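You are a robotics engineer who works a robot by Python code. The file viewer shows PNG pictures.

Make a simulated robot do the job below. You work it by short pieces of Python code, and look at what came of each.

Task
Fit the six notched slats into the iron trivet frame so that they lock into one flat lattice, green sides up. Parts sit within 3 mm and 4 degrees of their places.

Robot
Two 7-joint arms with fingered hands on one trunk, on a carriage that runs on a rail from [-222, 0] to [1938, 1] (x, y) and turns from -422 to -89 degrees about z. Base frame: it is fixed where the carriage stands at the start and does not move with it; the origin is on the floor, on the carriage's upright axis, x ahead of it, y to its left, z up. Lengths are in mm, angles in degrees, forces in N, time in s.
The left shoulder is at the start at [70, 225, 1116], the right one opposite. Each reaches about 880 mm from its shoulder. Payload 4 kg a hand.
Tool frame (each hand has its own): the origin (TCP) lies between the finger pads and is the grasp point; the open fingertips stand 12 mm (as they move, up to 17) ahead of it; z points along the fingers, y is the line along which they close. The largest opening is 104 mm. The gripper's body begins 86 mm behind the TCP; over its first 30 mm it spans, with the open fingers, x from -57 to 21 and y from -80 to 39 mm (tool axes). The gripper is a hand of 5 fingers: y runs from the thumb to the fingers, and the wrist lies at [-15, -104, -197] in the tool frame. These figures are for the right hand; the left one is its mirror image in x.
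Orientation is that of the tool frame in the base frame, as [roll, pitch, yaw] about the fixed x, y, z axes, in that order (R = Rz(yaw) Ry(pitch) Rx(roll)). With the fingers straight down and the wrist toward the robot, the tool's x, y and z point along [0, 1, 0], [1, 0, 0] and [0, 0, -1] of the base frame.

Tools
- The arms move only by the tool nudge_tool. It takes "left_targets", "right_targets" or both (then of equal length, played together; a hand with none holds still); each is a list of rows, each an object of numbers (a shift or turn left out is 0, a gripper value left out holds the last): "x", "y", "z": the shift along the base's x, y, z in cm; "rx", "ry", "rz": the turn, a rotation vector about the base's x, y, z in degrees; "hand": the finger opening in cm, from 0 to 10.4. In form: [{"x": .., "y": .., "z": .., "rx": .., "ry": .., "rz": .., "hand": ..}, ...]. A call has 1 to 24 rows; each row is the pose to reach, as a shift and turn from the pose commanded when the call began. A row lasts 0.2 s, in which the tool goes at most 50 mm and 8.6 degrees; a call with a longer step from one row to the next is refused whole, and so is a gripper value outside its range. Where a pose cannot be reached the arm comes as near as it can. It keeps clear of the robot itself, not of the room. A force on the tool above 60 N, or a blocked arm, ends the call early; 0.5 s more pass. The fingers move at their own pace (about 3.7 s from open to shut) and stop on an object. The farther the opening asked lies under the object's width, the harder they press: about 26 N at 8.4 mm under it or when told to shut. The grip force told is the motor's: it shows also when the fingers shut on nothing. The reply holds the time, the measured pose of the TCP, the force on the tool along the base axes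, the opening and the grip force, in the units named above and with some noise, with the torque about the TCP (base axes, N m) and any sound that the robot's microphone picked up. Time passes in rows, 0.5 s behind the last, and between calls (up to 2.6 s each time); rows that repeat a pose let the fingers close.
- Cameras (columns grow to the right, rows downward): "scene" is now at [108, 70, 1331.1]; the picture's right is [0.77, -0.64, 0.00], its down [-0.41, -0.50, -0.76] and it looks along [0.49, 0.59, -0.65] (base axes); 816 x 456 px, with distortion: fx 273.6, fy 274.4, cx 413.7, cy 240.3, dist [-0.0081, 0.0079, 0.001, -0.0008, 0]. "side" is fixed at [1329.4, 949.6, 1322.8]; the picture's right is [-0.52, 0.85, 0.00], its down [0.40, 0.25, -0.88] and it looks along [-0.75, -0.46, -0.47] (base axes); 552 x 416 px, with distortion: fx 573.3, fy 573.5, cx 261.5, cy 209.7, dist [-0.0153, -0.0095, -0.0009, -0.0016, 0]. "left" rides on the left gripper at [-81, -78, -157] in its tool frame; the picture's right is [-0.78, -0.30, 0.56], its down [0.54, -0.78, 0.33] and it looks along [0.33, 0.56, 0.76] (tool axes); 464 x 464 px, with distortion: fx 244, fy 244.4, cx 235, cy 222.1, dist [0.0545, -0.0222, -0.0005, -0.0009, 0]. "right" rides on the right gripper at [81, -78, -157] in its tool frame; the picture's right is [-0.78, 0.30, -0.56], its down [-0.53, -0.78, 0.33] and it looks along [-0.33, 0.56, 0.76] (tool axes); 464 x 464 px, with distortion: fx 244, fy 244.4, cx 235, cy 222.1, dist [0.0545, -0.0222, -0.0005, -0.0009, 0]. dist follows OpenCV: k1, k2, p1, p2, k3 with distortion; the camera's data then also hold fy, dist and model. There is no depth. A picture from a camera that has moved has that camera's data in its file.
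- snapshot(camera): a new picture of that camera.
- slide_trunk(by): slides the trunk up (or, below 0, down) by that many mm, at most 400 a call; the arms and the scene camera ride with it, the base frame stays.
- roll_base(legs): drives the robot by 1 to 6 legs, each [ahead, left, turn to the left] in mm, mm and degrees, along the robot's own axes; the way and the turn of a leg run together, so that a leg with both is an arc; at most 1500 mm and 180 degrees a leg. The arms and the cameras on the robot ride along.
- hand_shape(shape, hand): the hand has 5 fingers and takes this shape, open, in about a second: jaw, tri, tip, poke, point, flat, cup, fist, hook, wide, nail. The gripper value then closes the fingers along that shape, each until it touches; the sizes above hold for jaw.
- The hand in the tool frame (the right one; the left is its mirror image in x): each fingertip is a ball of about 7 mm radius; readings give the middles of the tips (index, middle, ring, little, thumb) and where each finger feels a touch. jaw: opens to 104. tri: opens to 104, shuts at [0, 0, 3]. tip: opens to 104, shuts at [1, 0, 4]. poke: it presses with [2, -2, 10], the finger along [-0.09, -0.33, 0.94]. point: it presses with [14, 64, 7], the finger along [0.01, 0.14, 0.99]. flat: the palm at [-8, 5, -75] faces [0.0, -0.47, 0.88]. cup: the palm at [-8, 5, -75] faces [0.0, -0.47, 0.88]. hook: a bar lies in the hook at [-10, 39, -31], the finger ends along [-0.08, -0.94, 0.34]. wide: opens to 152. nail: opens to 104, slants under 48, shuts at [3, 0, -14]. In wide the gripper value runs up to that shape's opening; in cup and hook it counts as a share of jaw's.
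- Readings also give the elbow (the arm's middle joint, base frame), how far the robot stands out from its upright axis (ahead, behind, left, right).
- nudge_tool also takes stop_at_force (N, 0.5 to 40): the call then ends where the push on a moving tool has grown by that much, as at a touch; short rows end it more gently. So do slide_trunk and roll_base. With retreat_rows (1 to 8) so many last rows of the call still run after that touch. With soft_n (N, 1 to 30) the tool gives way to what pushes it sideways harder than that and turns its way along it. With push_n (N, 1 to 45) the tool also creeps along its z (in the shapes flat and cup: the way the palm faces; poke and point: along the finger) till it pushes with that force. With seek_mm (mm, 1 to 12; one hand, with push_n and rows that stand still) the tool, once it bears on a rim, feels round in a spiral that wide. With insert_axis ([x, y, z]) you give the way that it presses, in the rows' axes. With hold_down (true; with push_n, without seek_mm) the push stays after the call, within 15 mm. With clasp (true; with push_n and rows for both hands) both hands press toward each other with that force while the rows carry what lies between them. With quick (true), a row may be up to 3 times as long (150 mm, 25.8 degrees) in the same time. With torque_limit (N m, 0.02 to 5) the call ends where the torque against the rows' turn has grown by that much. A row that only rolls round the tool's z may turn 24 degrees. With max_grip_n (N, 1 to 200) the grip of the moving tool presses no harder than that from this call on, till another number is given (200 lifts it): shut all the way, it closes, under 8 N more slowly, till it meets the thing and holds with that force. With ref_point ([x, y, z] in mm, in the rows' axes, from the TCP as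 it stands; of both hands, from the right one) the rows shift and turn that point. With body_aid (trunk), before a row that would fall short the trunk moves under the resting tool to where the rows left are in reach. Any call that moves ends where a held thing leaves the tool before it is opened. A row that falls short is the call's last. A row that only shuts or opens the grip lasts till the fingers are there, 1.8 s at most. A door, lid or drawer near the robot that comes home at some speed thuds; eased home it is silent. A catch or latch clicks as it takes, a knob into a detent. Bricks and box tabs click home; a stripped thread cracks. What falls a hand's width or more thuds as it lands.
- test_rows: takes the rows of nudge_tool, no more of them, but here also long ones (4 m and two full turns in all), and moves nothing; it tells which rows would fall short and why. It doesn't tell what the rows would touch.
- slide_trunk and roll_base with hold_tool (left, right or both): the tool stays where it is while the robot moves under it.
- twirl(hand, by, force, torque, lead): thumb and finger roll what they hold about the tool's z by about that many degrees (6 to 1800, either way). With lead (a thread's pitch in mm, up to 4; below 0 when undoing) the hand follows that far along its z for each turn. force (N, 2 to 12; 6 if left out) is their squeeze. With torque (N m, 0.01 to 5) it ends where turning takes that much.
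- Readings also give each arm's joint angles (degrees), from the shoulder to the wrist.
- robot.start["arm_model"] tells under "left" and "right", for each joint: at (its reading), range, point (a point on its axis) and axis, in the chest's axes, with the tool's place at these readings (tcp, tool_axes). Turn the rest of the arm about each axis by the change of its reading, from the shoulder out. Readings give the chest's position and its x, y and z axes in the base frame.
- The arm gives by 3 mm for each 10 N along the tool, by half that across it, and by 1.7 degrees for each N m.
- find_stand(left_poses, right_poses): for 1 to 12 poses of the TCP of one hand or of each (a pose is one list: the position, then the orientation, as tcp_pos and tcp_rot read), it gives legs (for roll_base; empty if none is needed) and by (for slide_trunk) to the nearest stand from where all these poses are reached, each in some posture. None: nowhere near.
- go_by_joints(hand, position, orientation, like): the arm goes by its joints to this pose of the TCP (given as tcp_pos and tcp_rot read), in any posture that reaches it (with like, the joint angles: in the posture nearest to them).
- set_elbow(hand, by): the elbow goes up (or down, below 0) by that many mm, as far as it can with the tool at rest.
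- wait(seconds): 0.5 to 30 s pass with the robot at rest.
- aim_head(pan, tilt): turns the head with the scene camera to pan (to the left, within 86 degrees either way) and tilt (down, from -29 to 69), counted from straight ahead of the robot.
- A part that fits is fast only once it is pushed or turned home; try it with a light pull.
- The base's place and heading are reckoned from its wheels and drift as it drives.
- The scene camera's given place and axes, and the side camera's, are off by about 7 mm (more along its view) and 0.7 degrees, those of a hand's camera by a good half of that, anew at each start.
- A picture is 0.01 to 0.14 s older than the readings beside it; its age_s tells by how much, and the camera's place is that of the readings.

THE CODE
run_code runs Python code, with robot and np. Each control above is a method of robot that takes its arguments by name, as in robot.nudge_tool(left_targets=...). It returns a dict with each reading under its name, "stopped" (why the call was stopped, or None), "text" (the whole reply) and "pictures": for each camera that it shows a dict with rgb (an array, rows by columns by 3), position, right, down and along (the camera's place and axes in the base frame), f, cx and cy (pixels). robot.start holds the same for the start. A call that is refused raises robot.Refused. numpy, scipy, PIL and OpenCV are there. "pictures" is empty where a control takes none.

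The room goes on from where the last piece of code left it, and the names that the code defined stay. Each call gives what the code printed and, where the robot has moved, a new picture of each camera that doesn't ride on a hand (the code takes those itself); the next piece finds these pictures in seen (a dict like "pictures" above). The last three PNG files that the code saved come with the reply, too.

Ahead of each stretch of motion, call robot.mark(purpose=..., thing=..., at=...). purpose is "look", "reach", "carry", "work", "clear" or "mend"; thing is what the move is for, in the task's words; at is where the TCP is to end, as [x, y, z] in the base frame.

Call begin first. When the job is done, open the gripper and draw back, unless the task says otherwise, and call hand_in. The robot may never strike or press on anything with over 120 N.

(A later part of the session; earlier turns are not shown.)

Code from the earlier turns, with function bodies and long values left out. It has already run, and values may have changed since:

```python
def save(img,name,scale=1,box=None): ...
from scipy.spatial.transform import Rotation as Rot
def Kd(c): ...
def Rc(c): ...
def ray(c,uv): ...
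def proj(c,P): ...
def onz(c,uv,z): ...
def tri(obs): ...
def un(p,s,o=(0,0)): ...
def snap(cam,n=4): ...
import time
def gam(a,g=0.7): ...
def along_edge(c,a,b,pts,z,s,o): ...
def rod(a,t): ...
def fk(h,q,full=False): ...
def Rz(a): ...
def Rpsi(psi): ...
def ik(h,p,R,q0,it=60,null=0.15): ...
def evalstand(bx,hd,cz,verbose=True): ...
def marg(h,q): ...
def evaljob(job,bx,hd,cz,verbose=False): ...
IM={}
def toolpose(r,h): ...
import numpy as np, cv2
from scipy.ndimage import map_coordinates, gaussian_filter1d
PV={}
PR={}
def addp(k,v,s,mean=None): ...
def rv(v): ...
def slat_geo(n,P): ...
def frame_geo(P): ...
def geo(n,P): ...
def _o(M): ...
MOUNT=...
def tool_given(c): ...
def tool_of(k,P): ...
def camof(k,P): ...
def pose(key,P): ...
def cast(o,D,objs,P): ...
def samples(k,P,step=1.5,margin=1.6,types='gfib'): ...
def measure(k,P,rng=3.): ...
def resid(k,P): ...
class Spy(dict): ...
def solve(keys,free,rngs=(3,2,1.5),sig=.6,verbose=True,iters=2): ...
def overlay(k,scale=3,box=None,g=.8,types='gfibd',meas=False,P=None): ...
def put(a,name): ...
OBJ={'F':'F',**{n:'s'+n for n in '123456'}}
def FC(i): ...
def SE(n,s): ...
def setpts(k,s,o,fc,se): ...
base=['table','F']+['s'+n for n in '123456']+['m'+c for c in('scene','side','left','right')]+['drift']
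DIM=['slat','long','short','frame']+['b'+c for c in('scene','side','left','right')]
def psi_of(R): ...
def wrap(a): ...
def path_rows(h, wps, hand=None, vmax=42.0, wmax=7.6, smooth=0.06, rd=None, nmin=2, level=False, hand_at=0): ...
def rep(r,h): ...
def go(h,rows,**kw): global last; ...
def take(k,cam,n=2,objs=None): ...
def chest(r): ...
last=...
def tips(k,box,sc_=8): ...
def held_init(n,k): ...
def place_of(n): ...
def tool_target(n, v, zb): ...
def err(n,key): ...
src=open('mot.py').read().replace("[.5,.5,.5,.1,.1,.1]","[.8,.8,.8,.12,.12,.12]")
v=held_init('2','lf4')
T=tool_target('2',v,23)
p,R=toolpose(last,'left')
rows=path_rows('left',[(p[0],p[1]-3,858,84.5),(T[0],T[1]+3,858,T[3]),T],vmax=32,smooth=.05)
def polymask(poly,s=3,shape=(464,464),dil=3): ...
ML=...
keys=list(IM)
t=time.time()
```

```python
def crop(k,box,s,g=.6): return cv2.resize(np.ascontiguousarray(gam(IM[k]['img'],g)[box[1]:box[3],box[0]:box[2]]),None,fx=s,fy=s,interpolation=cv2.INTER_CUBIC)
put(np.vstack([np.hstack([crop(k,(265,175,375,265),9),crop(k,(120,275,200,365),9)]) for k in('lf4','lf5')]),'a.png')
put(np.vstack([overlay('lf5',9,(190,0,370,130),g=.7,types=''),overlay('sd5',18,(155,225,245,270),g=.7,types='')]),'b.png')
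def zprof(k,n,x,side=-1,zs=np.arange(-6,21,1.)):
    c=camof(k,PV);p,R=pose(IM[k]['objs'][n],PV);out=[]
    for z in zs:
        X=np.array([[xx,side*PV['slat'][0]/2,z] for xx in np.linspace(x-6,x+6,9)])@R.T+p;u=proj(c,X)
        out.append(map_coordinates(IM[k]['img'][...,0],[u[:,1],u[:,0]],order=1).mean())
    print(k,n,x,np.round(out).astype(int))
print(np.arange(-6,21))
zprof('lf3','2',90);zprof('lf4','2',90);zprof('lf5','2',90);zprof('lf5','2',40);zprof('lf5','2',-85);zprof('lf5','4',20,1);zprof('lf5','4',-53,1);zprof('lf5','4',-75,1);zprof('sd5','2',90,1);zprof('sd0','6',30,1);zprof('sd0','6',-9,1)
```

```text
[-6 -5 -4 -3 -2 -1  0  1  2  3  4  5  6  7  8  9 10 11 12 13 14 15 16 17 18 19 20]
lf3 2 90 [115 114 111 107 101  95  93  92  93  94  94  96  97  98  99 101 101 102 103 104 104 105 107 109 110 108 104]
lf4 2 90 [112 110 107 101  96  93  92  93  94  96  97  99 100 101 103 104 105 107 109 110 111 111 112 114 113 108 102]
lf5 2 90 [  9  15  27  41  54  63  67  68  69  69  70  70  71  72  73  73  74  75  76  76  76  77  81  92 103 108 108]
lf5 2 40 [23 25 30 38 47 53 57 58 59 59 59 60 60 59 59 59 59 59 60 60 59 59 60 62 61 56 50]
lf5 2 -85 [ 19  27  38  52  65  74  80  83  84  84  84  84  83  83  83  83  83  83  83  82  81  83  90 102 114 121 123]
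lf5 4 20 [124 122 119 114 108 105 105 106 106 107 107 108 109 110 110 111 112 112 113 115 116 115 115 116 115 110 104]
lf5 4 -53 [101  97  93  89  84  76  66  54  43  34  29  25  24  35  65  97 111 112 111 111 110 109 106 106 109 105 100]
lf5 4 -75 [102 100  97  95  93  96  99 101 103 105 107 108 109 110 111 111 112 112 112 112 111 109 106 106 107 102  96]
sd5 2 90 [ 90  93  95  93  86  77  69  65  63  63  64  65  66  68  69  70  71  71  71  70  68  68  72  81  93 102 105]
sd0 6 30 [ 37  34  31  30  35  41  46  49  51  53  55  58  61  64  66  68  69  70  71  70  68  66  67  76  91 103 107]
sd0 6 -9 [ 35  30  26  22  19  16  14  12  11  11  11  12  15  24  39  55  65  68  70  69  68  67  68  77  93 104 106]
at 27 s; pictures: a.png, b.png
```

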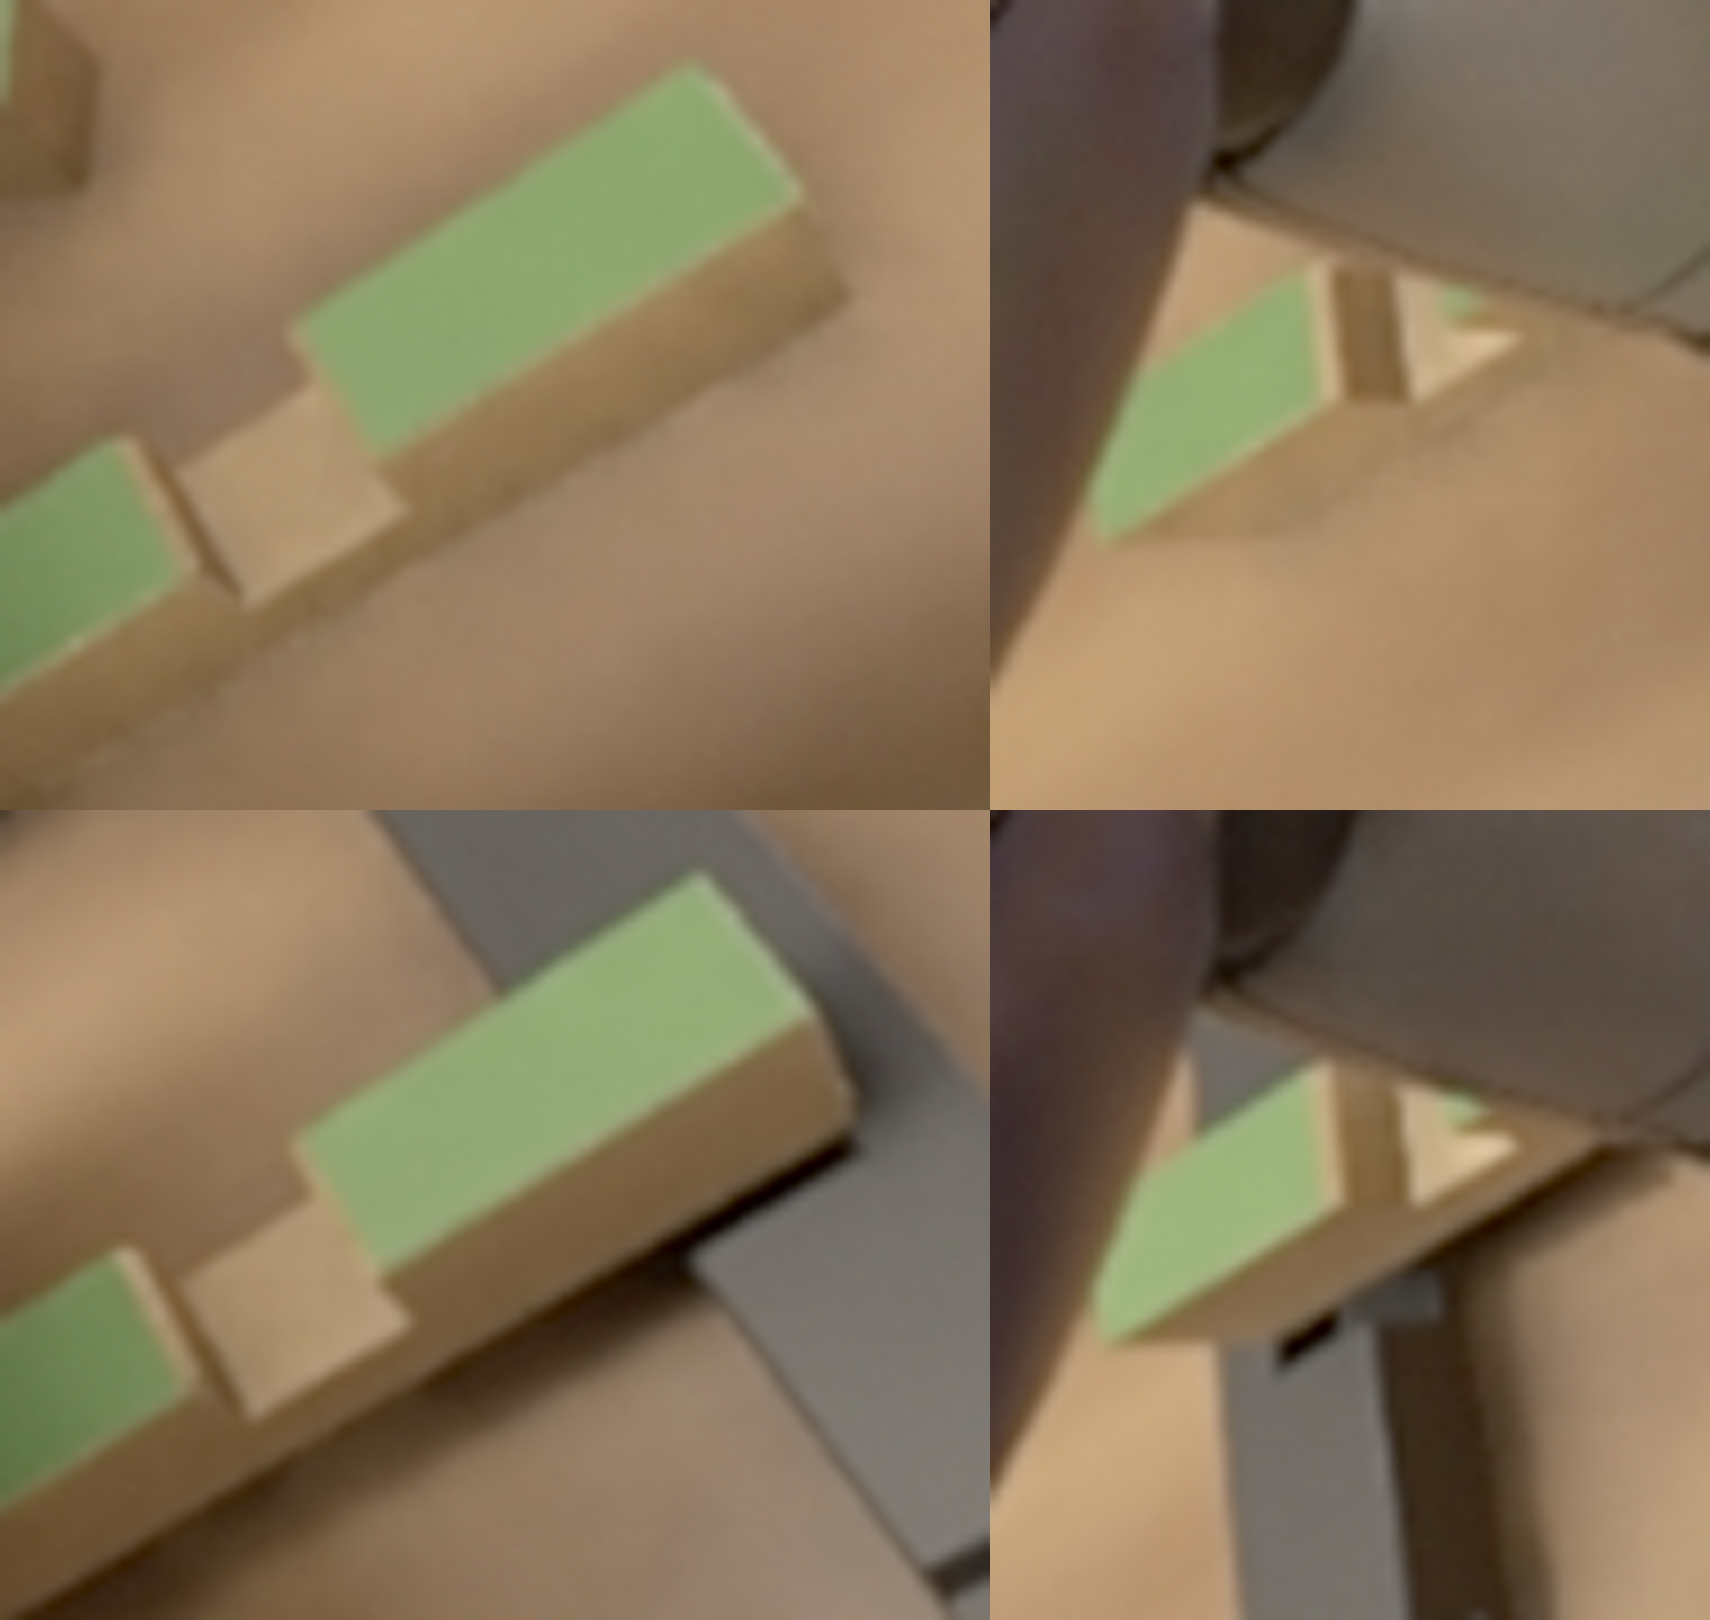

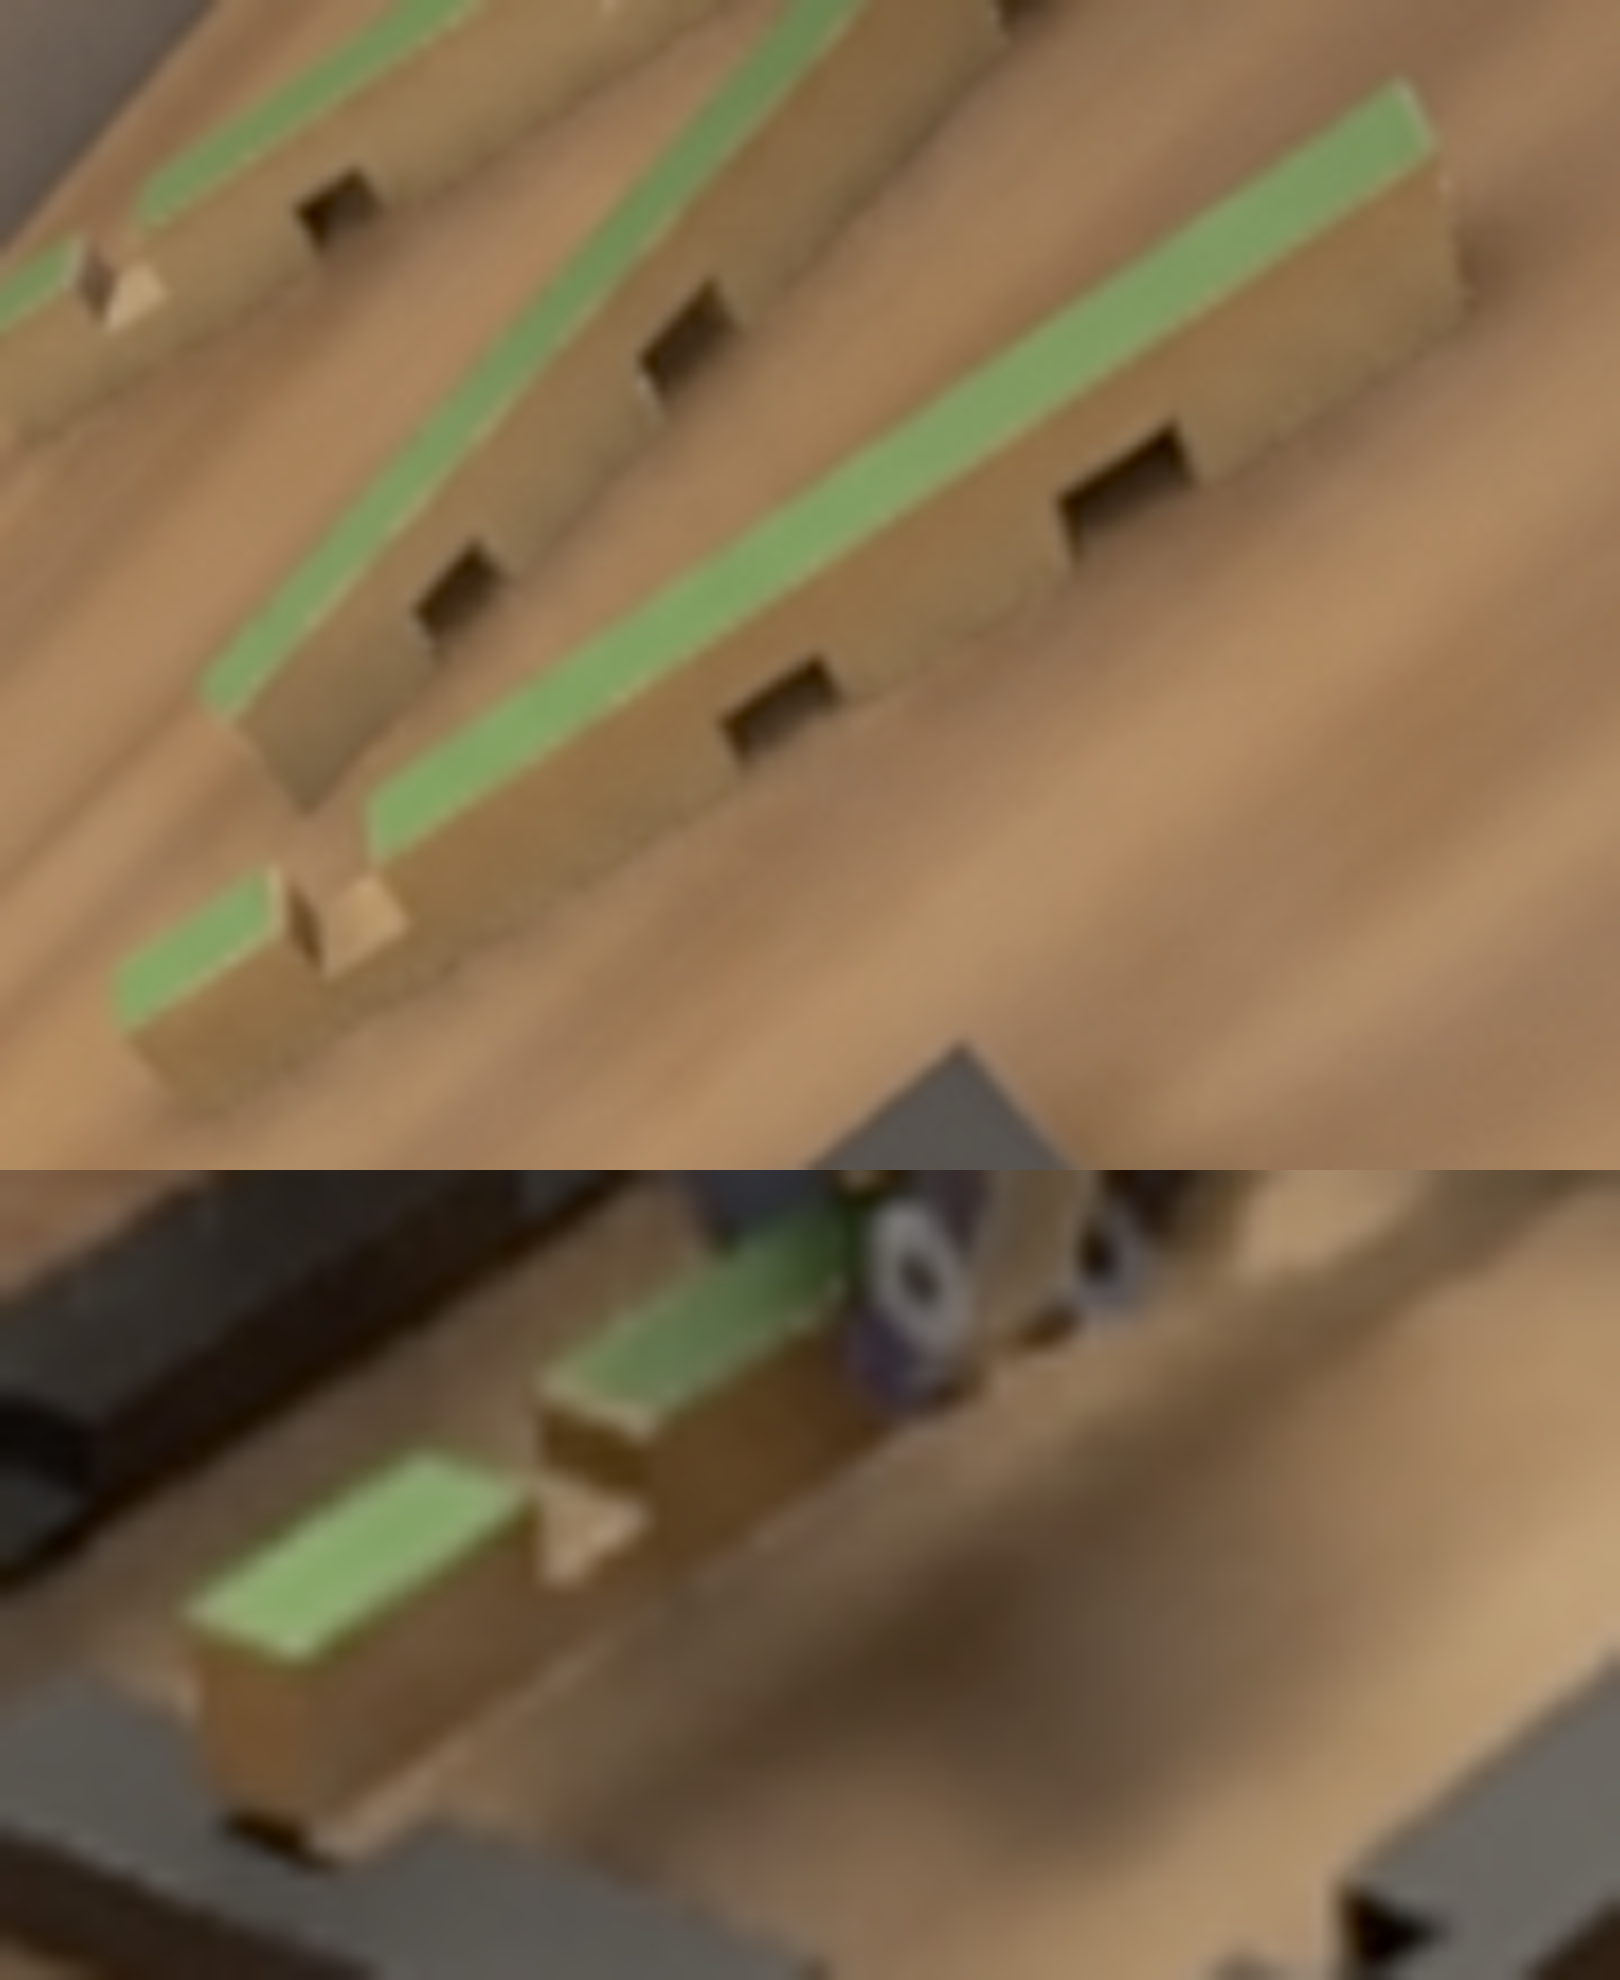

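```python
dh=20.3-PV['slat'][1]
PV['slat'][1]+=dh;PR['slat'][0][1]=20.3;PR['slat'][1][1]=.02;PV['slat'][3]=PR['slat'][0][3]=14.6
PV['table'][0]-=dh;PV['frame'][3]+=dh;PV['frame'][6]=PR['frame'][0][6]=10.5;PR['frame'][0][3]=19
PV['h2'][2]+=dh;PR['h2'][0][2]+=dh
solve(list(IM),base+DIM+['e'+k for k in IM]+['s2g','h2'],rngs=(1.5,),verbose=['table','frame','h2'])
open('mot.py','a').write('''
def corr(n,k,gap=None,roll=False):
    # shift and turn of the TCP that puts the held slat in line, gap mm over the frame's top
    key=IM[k]['objs'][n];p,R=pose(key,PV);fp,fR=pose('F',PV);x,y,a=place_of(n);tp,tR=tool_of(k,PV)
    z=(fR.T@(p-fp))[2] if gap is None else PV['frame'][3]+gap
    Rt=fR@rv([0,0,a]);w=Rot.from_matrix(Rt@R.T).as_rotvec(degrees=True)
    if not roll: w=w-Rt[:,0]*(w@Rt[:,0])
    d=fp+fR@[x,y,z]-(tp+rv(w)@(p-tp));print('corr',d.round(2).tolist(),w.round(2).tolist());return d,w
def row(d,w=(0,0,0),**kw): return dict(x=float(d[0])/10,y=float(d[1])/10,z=float(d[2])/10,rx=float(w[0]),ry=float(w[1]),rz=float(w[2]),**kw)
CNT=globals().get('CNT',[5])
def look(h,n,mask,sdmask=None,scmask=None,rngs=(4,2.5,1.5,1.5),prior=(.5,.5,.3,1,1,1)):
    CNT[0]+=1;i=CNT[0];k=('lf' if h=='left' else 'rt')+str(i);old=OBJ[n][0];hk='h%s_%d'%(n,i)
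    addp(hk,PV[old],prior);OBJ[n]=(hk,k)
    take(k,h,2)['mask']=mask;ks=[k]
    if sdmask is not None: take('sd%d'%i,'side',3)['mask']=sdmask;ks.append('sd%d'%i)
    if scmask is not None: take('sc%d'%i,'scene',3)['mask']=scmask;ks.append('sc%d'%i)
    solve(ks,[hk]+['e'+x for x in ks],rngs=rngs,verbose=[hk,'e'+k]);err(n,OBJ[n]);return k
''')
exec(open('mot.py').read())
err('2',OBJ['2'])
d,w=corr('2','lf5',1.5)
go('left',[row(d*.6,w*.6),row(d,w)])
k=look('left','2',ML,IM['sd5']['mask'])
put(overlay(k,5,(110,130,420,400),g=.55),'a.png')
```

```text
sd0:965/0.09 sc0:390/0.22 lf0:520/0.09 rt0:107/0.14 sc1:644/0.11 lf1:343/0.09 rt1:804/0.09 rt2:579/0.10 lf2:800/0.12 lf3:697/0.11 lf4:654/0.10 lf5:1555/0.13 sc5:464/0.10 sd5:739/0.11
table [779.96, 0.01, -0.0] +- [0.64, 0.04, 0.04]
frame [236.38, 200.48, 24.21, 19.07, 14.74, 14.38, 10.5] +- [0.38, 0.33, 0.09, 0.12, 0.16, 0.11, 1.0]
h2 [14.89, 0.28, 16.06, 0.58, -0.17, -179.47] +- [0.74, 0.76, 0.49, 0.63, 0.12, 0.12]
slat 2 off [1.67, 1.11, 22.87] yaw -0.44 rise 0.35 roll 0.76 ends [[1.68, 1.94, 22.21], [1.67, 0.27, 23.52]]
corr [-1.59, -0.96, -2.39] [0.01, 0.35, 0.44]
t 27.9 left pos [637.6 401.  817. ] rot [179.8, -0.1, 178.3] psi 88.3 F [-0.4, 0.3, -1.4] M [-0.02, 0.04, 0.01] w 8.7 gf 18.2 stop None chest 1190.7
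    left_touch: [[-9.1, 7.7, 3.7], [8.6, 5.5, 3.5], -, -, [0.5, -7.9, 2.8]]
    left joints allow a turn about the tool's z of: [260.0, -20.0]
lf6:1558/0.13 sd6:742/0.10
h2_6 [14.92, 0.41, 16.12, 0.83, -0.19, -179.49] +- [0.07, 0.2, 0.12, 0.51, 0.1, 0.06]
elf6 [0.32, 0.06, -1.24, -0.03, -0.02, 0.01] +- [0.03, 0.02, 0.04, 0.01, 0.02, 0.01]
slat 2 off [0.02, 0.45, 20.1] yaw 0.05 rise -0.10 roll 1.07 ends [[0.02, 0.35, 20.29], [0.02, 0.54, 19.91]]
at 28 s; pictures: scene, side, a.png
```

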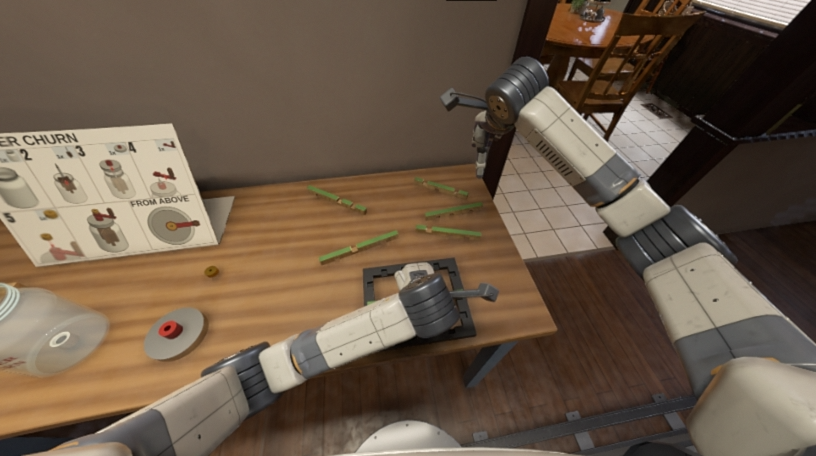

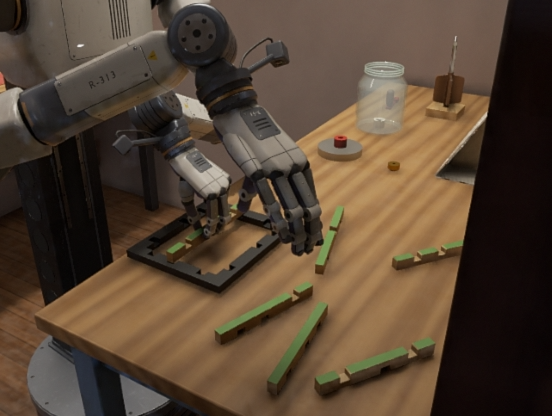

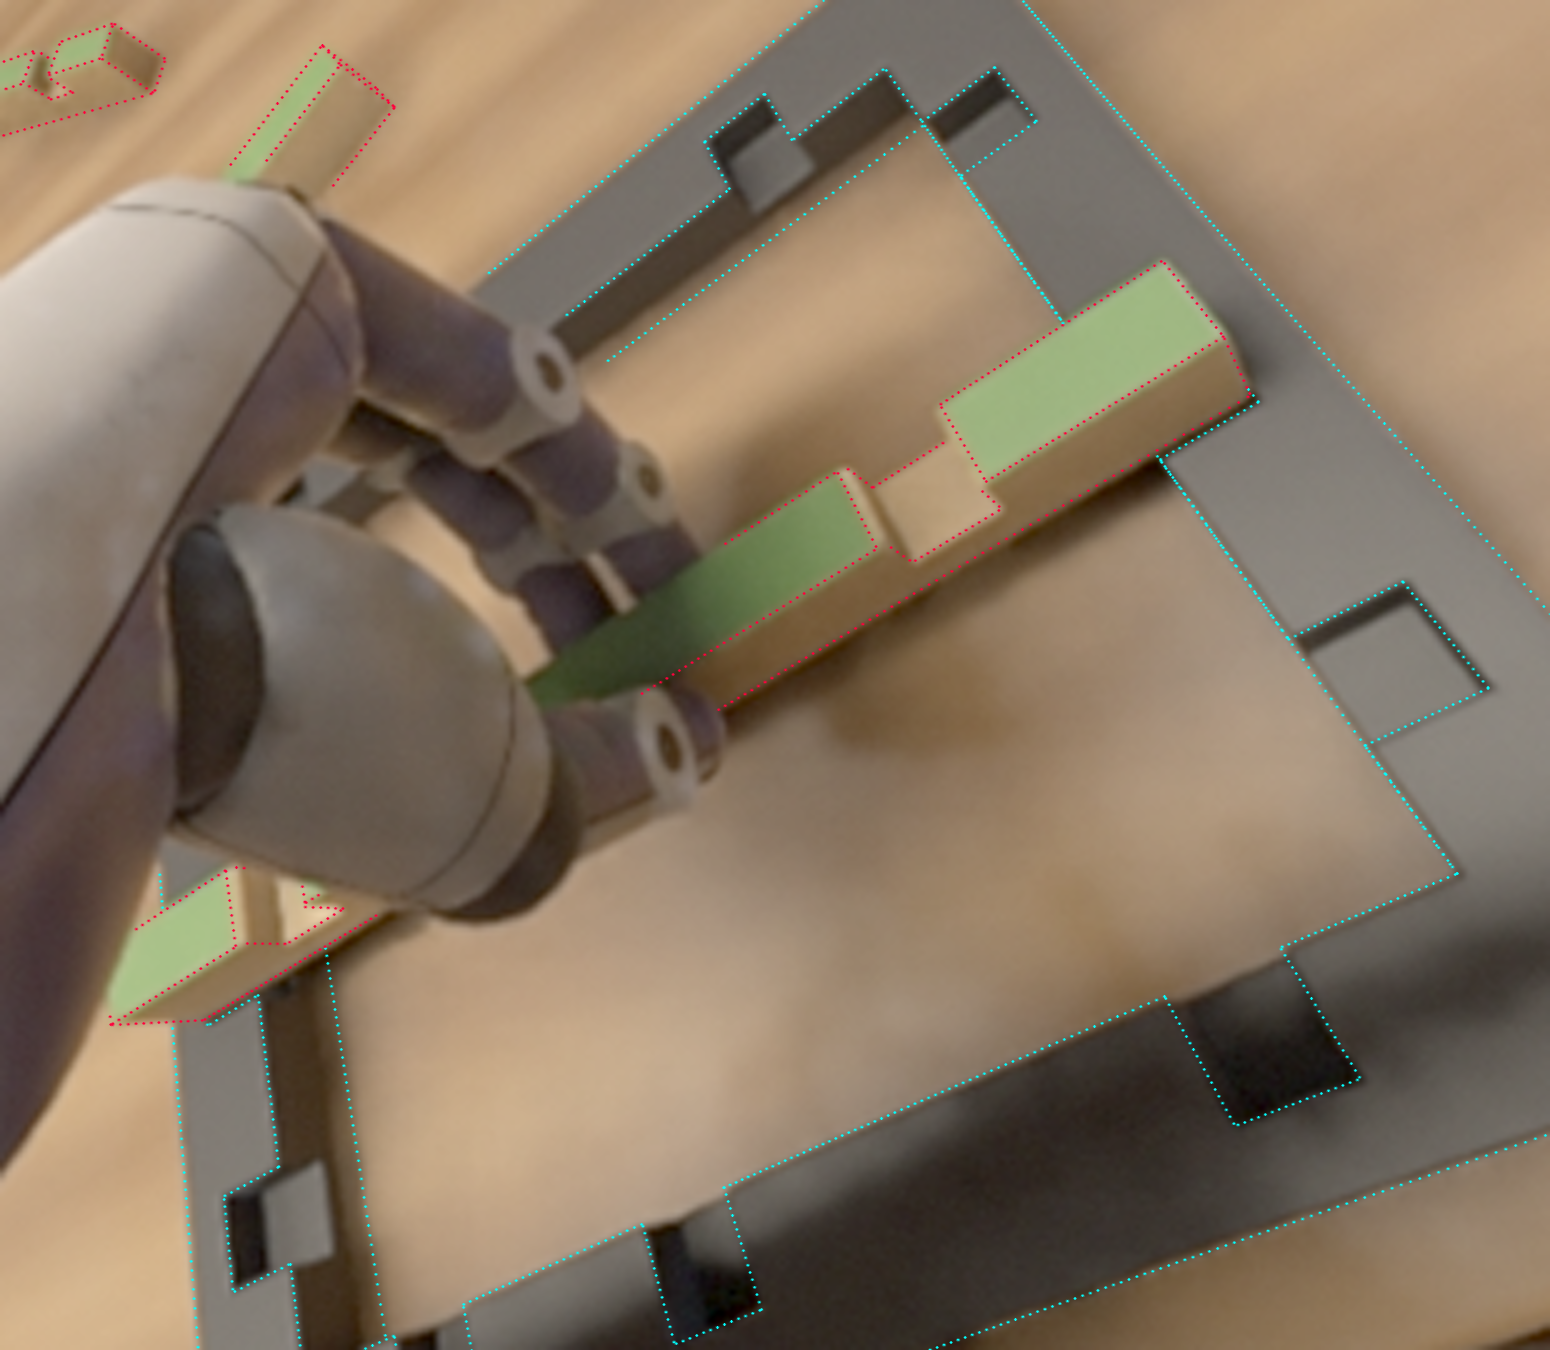

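```python
rows=[row((0,-.55,0),(0,-.1,-.05))]+[row((0,-.55,-z),(0,-.1,-.05)) for z in (.7,1.7,3,5,7,8.5,10,11,12)]
go('left',rows,stop_at_force=4)
k=look('left','2',ML,IM['sd5']['mask'],rngs=(6,4,2.5,1.5))
put(overlay(k,5,(110,130,420,400),g=.55),'a.png')
```

```text
t 30.1 left pos [637.  399.3 804.6] rot [179.8, -0.1, 178.3] psi 88.3 F [-0.3, -0.5, 3.4] M [-0.01, -0.01, 0.0] w 8.8 gf 18.2 stop None chest 1190.8
    left_touch: [[-8.9, 6.7, 3.2], [9.5, 6.6, 4.4], -, -, [0.0, -6.9, 3.1]]
    left joints allow a turn about the tool's z of: [260.0, -20.0]
lf7:1544/0.14 sd7:743/0.11
h2_7 [14.91, 0.57, 15.95, 0.93, -0.17, -179.45] +- [0.07, 0.2, 0.12, 0.51, 0.1, 0.06]
elf7 [-0.01, 1.14, -0.59, -0.01, 0.02, 0.0] +- [0.03, 0.02, 0.04, 0.01, 0.02, 0.01]
slat 2 off [-0.31, -0.02, 9.12] yaw 0.02 rise -0.09 roll 1.19 ends [[-0.31, -0.06, 9.28], [-0.31, 0.02, 8.95]]
at 30 s; pictures: scene, side, a.png
```

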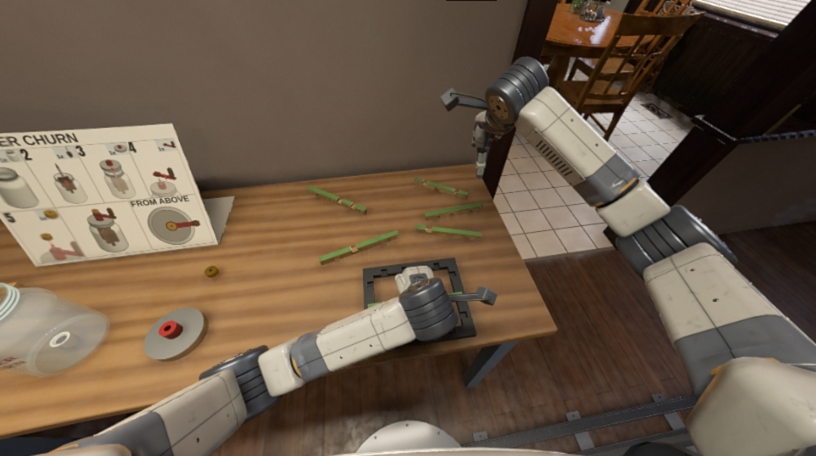

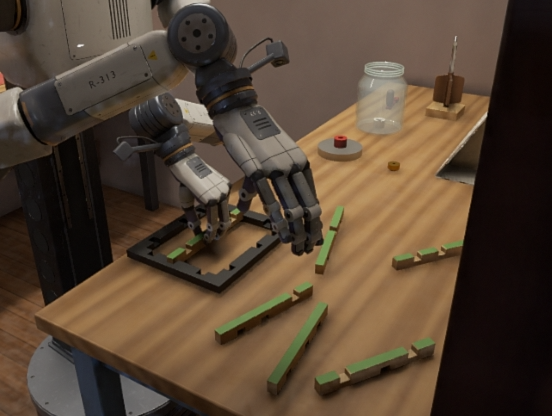

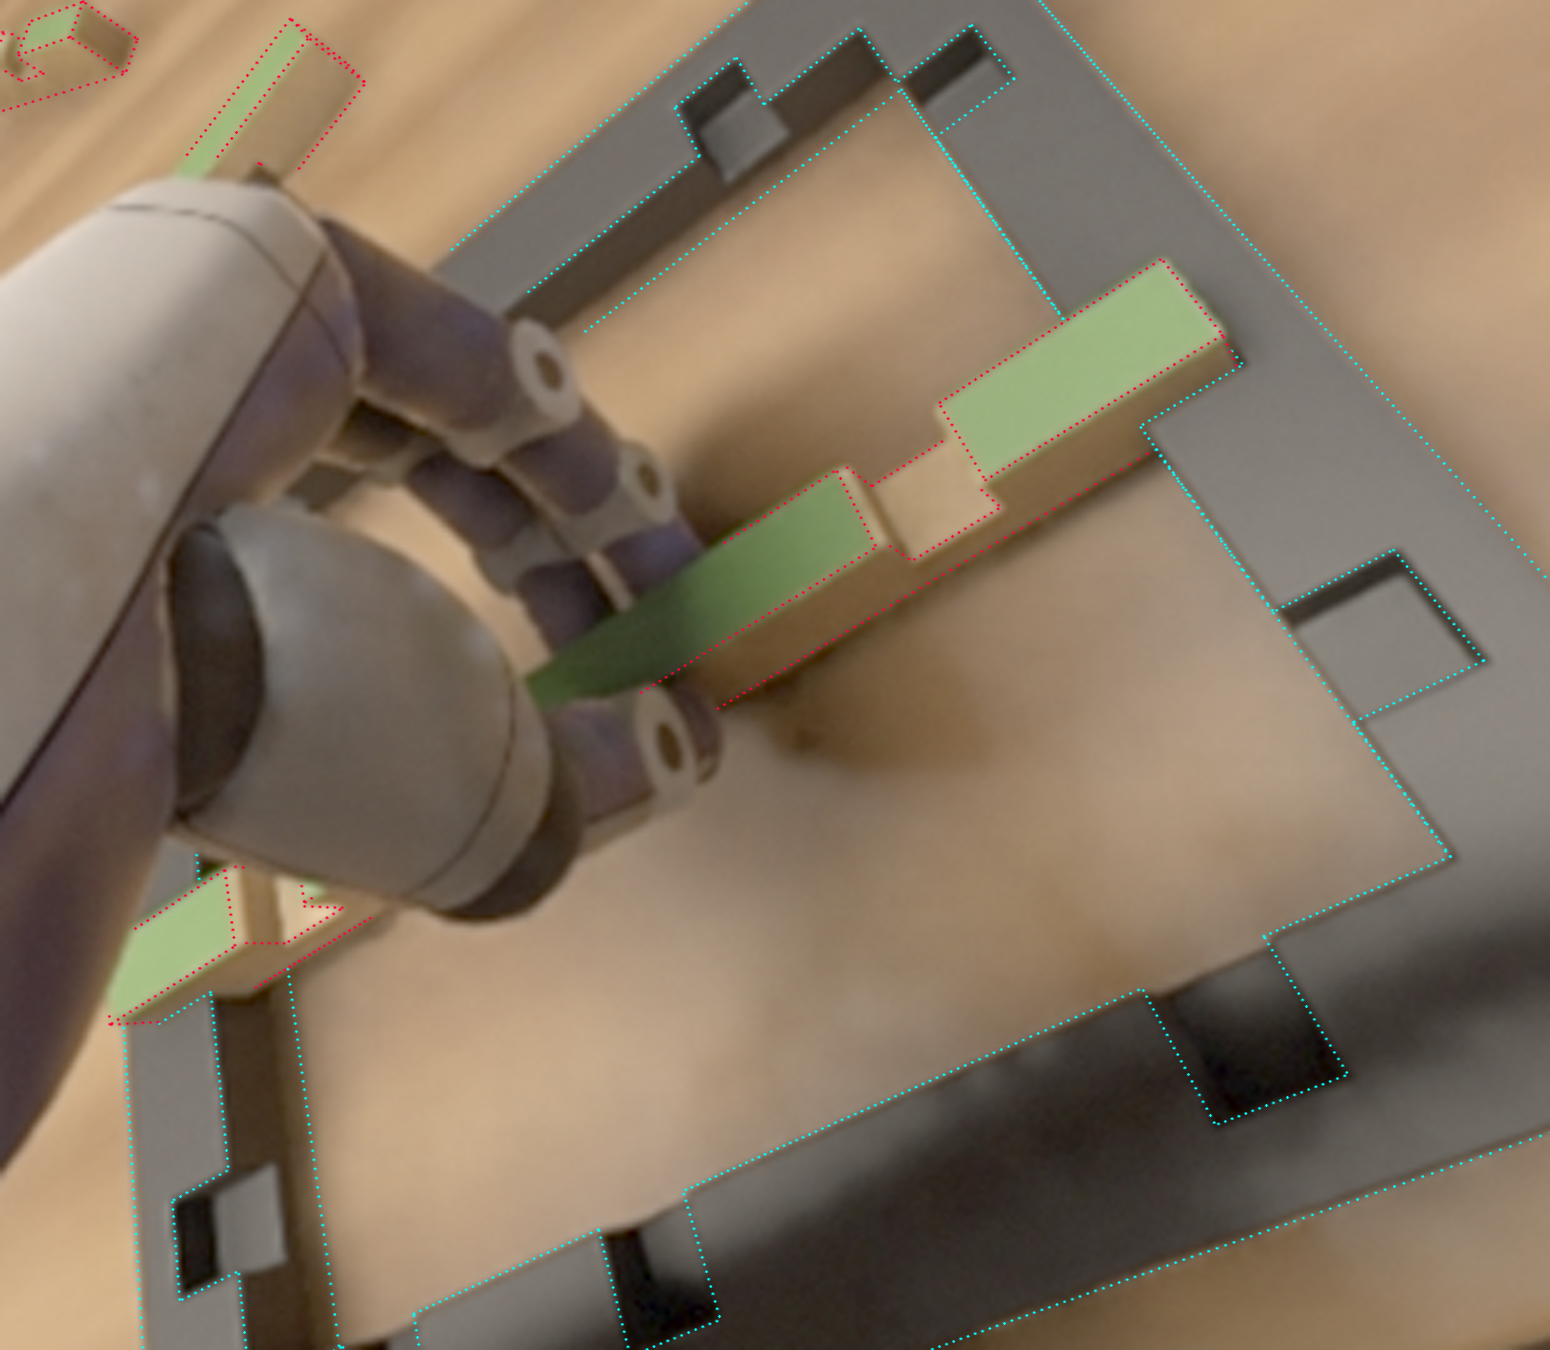

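```python
PV['frame'][6]=PR['frame'][0][6]=9.1
open('mot.py','a').write('''
def set_placed(n):
    x,y,a=place_of(n);addp('p'+n,[x,y,9.1,0,0,a],[.5,.5,.3,.3,.1,.2]);OBJ[n]='p'+n
def grasp_of(n,s):
    p,R=pose(OBJ[n],PV);return p+R@[s,0,0]
def both(lr,rr,**kw):
    global last
    n=max(len(lr),len(rr));lr=lr+[lr[-1]]*(n-len(lr));rr=rr+[rr[-1]]*(n-len(rr))
    if kw.pop('test',False): print(n,robot.test_rows(left_targets=lr,right_targets=rr)['text']);return
    last=robot.nudge_tool(left_targets=lr,right_targets=rr,**kw);rep(last,'left');rep(last,'right')
''')
exec(open('mot.py').read())
g6=grasp_of('6',19);g3=grasp_of('3',16);print(g6,g3)
for z in (797,827,857,877):
    print(z,robot.test_rows(right_targets=path_rows('right',[(g6[0],g6[1],z,56.3)]))['text'].splitlines()[0])
p,R=toolpose(last,'left')
for z in (797,827,857):
    print(z,robot.test_rows(left_targets=path_rows('left',[(p[0],p[1],880,88),(g3[0],g3[1],900,53.3),(g3[0],g3[1],z,53.3)]))['text'].splitlines()[0])
c,Rb=chest(last)
for dz in (0,40,70,90):
    for h,g,ps in (('right',g6,56.3),('left',g3,53.3)):
        q,e,m,el=ik(h,Rb.T@(np.r_[g[:2],797+dz]-c),Rb.T@Rpsi(ps),[60,15,-30,60,0,-60,30],60);print(dz,h,q,round(e,1),Rb@el+c-[0,0,dz])
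```

```text
[785.3 770.6 780. ] [427.3 790.3 780. ]
797 every row is in reach
827 every row is in reach
857 every row is in reach
877 every row is in reach
797 every row is in reach
827 every row is in reach
857 every row is in reach
0 right [ 69.6  -7.5 -33.9   7.    0.3 -49.2  53. ] 2.0 [ 756.5  368.1 1089.6]
0 left [ 61.4  12.4 -36.1  28.   56.4 -51.1 -33. ] 0.0 [ 301.8  403.1 1044.8]
40 right [ 66.   -1.7 -39.   25.9   5.9 -62.   52.5] 0.0 [ 788.6  360.3 1027.1]
40 left [ 61.6  15.2 -36.7  36.7  54.6 -56.6 -27. ] 0.0 [ 285.1  402.5 1007.3]
70 right [ 66.5   0.1 -39.5  31.9   7.5 -67.3  51.8] 0.0 [799.3 360.5 999.3]
70 left [ 62.7  16.7 -37.   40.9  54.1 -60.2 -23.9] 0.0 [276.9 404.3 983.9]
90 right [ 67.3   0.9 -39.7  34.6   8.4 -70.2  51.3] 0.0 [804.4 361.6 983.5]
90 left [ 63.7  17.5 -37.2  43.   54.1 -62.4 -22.3] 0.0 [272.7 406.1 969.8]
at 30 s; pictures: scene, side
```

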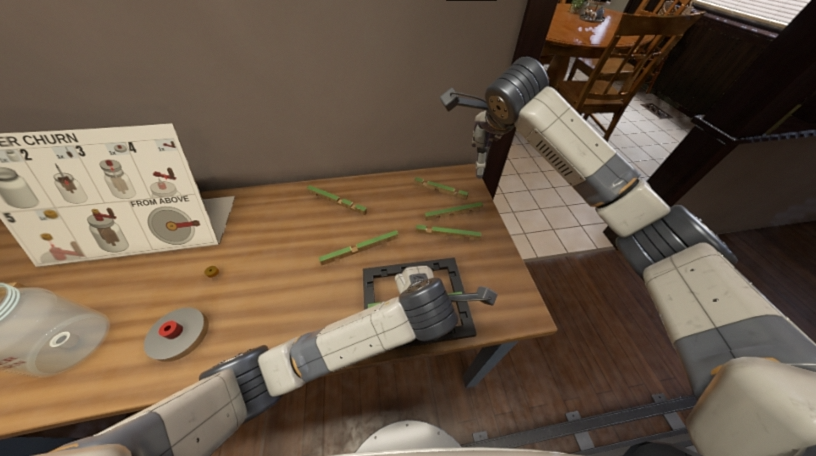

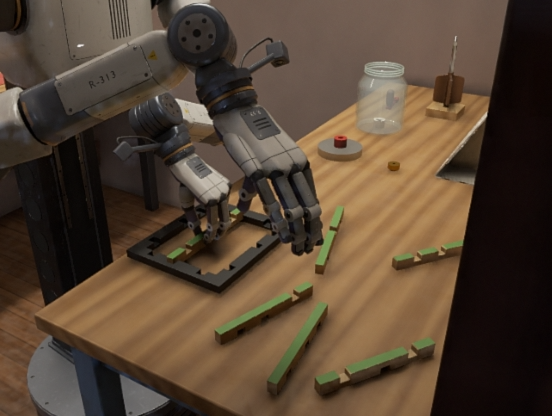

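```python
robot.mark(purpose="clear",thing="long slat with three top notches",at=[g3[0],g3[1],860])
p,R=toolpose(last,'left')
rows=[dict(hand=3.0)]+path_rows('left',[(p[0],p[1],865,88.3),(g3[0],g3[1],860,53.3)],hand=34,smooth=.04)
go('left',rows)
set_placed('2')
take('lf8','left')
robot.mark(purpose="reach",thing="short slat with two top notches",at=[g6[0],g6[1],797])
last=robot.hand_shape(shape='tri',hand='right')
rows=path_rows('right',[(g6[0],g6[1]-3,870,55.8),(g6[0],g6[1],808,55.8)],hand=34,nmin=13,level=True)
go('right',rows);print(last['right_fingertips'],last['right_joint angles'])
take('rt8','right');take('sc8','scene',3);CNT[0]=8
put(overlay('rt8',3),'a.png')
```

```text
t 34.4 left pos [427.3 790.8 860.7] rot [-179.8, 0.1, 143.0] psi 53.0 F [0.0, 0.1, -0.4] M [-0.02, -0.03, 0.01] w 34.8 gf 0.0 stop None chest 1190.4
    left joints allow a turn about the tool's z of: [10.0, -90.0]
t 38.3 right pos [785.3 768.8 807.9] rot [-179.5, -0.2, 146.3] psi 56.3 F [1.2, -0.2, 0.0] M [0.0, 0.01, 0.0] w 33.6 gf 0.0 stop None chest 1190.4
    right joints allow a turn about the tool's z of: [0.0, -40.0]
[[9.1, 23.7, 4.4], [-8.6, 24.5, 4.3], [-25.1, -7.4, -54.6], [-36.2, -8.7, -61.0], [-0.3, -24.3, 3.4]] [68.9, -3.3, -54.1, 15.7, 19.4, -54.4, 55.5]
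at 38 s; pictures: scene, side, a.png
```

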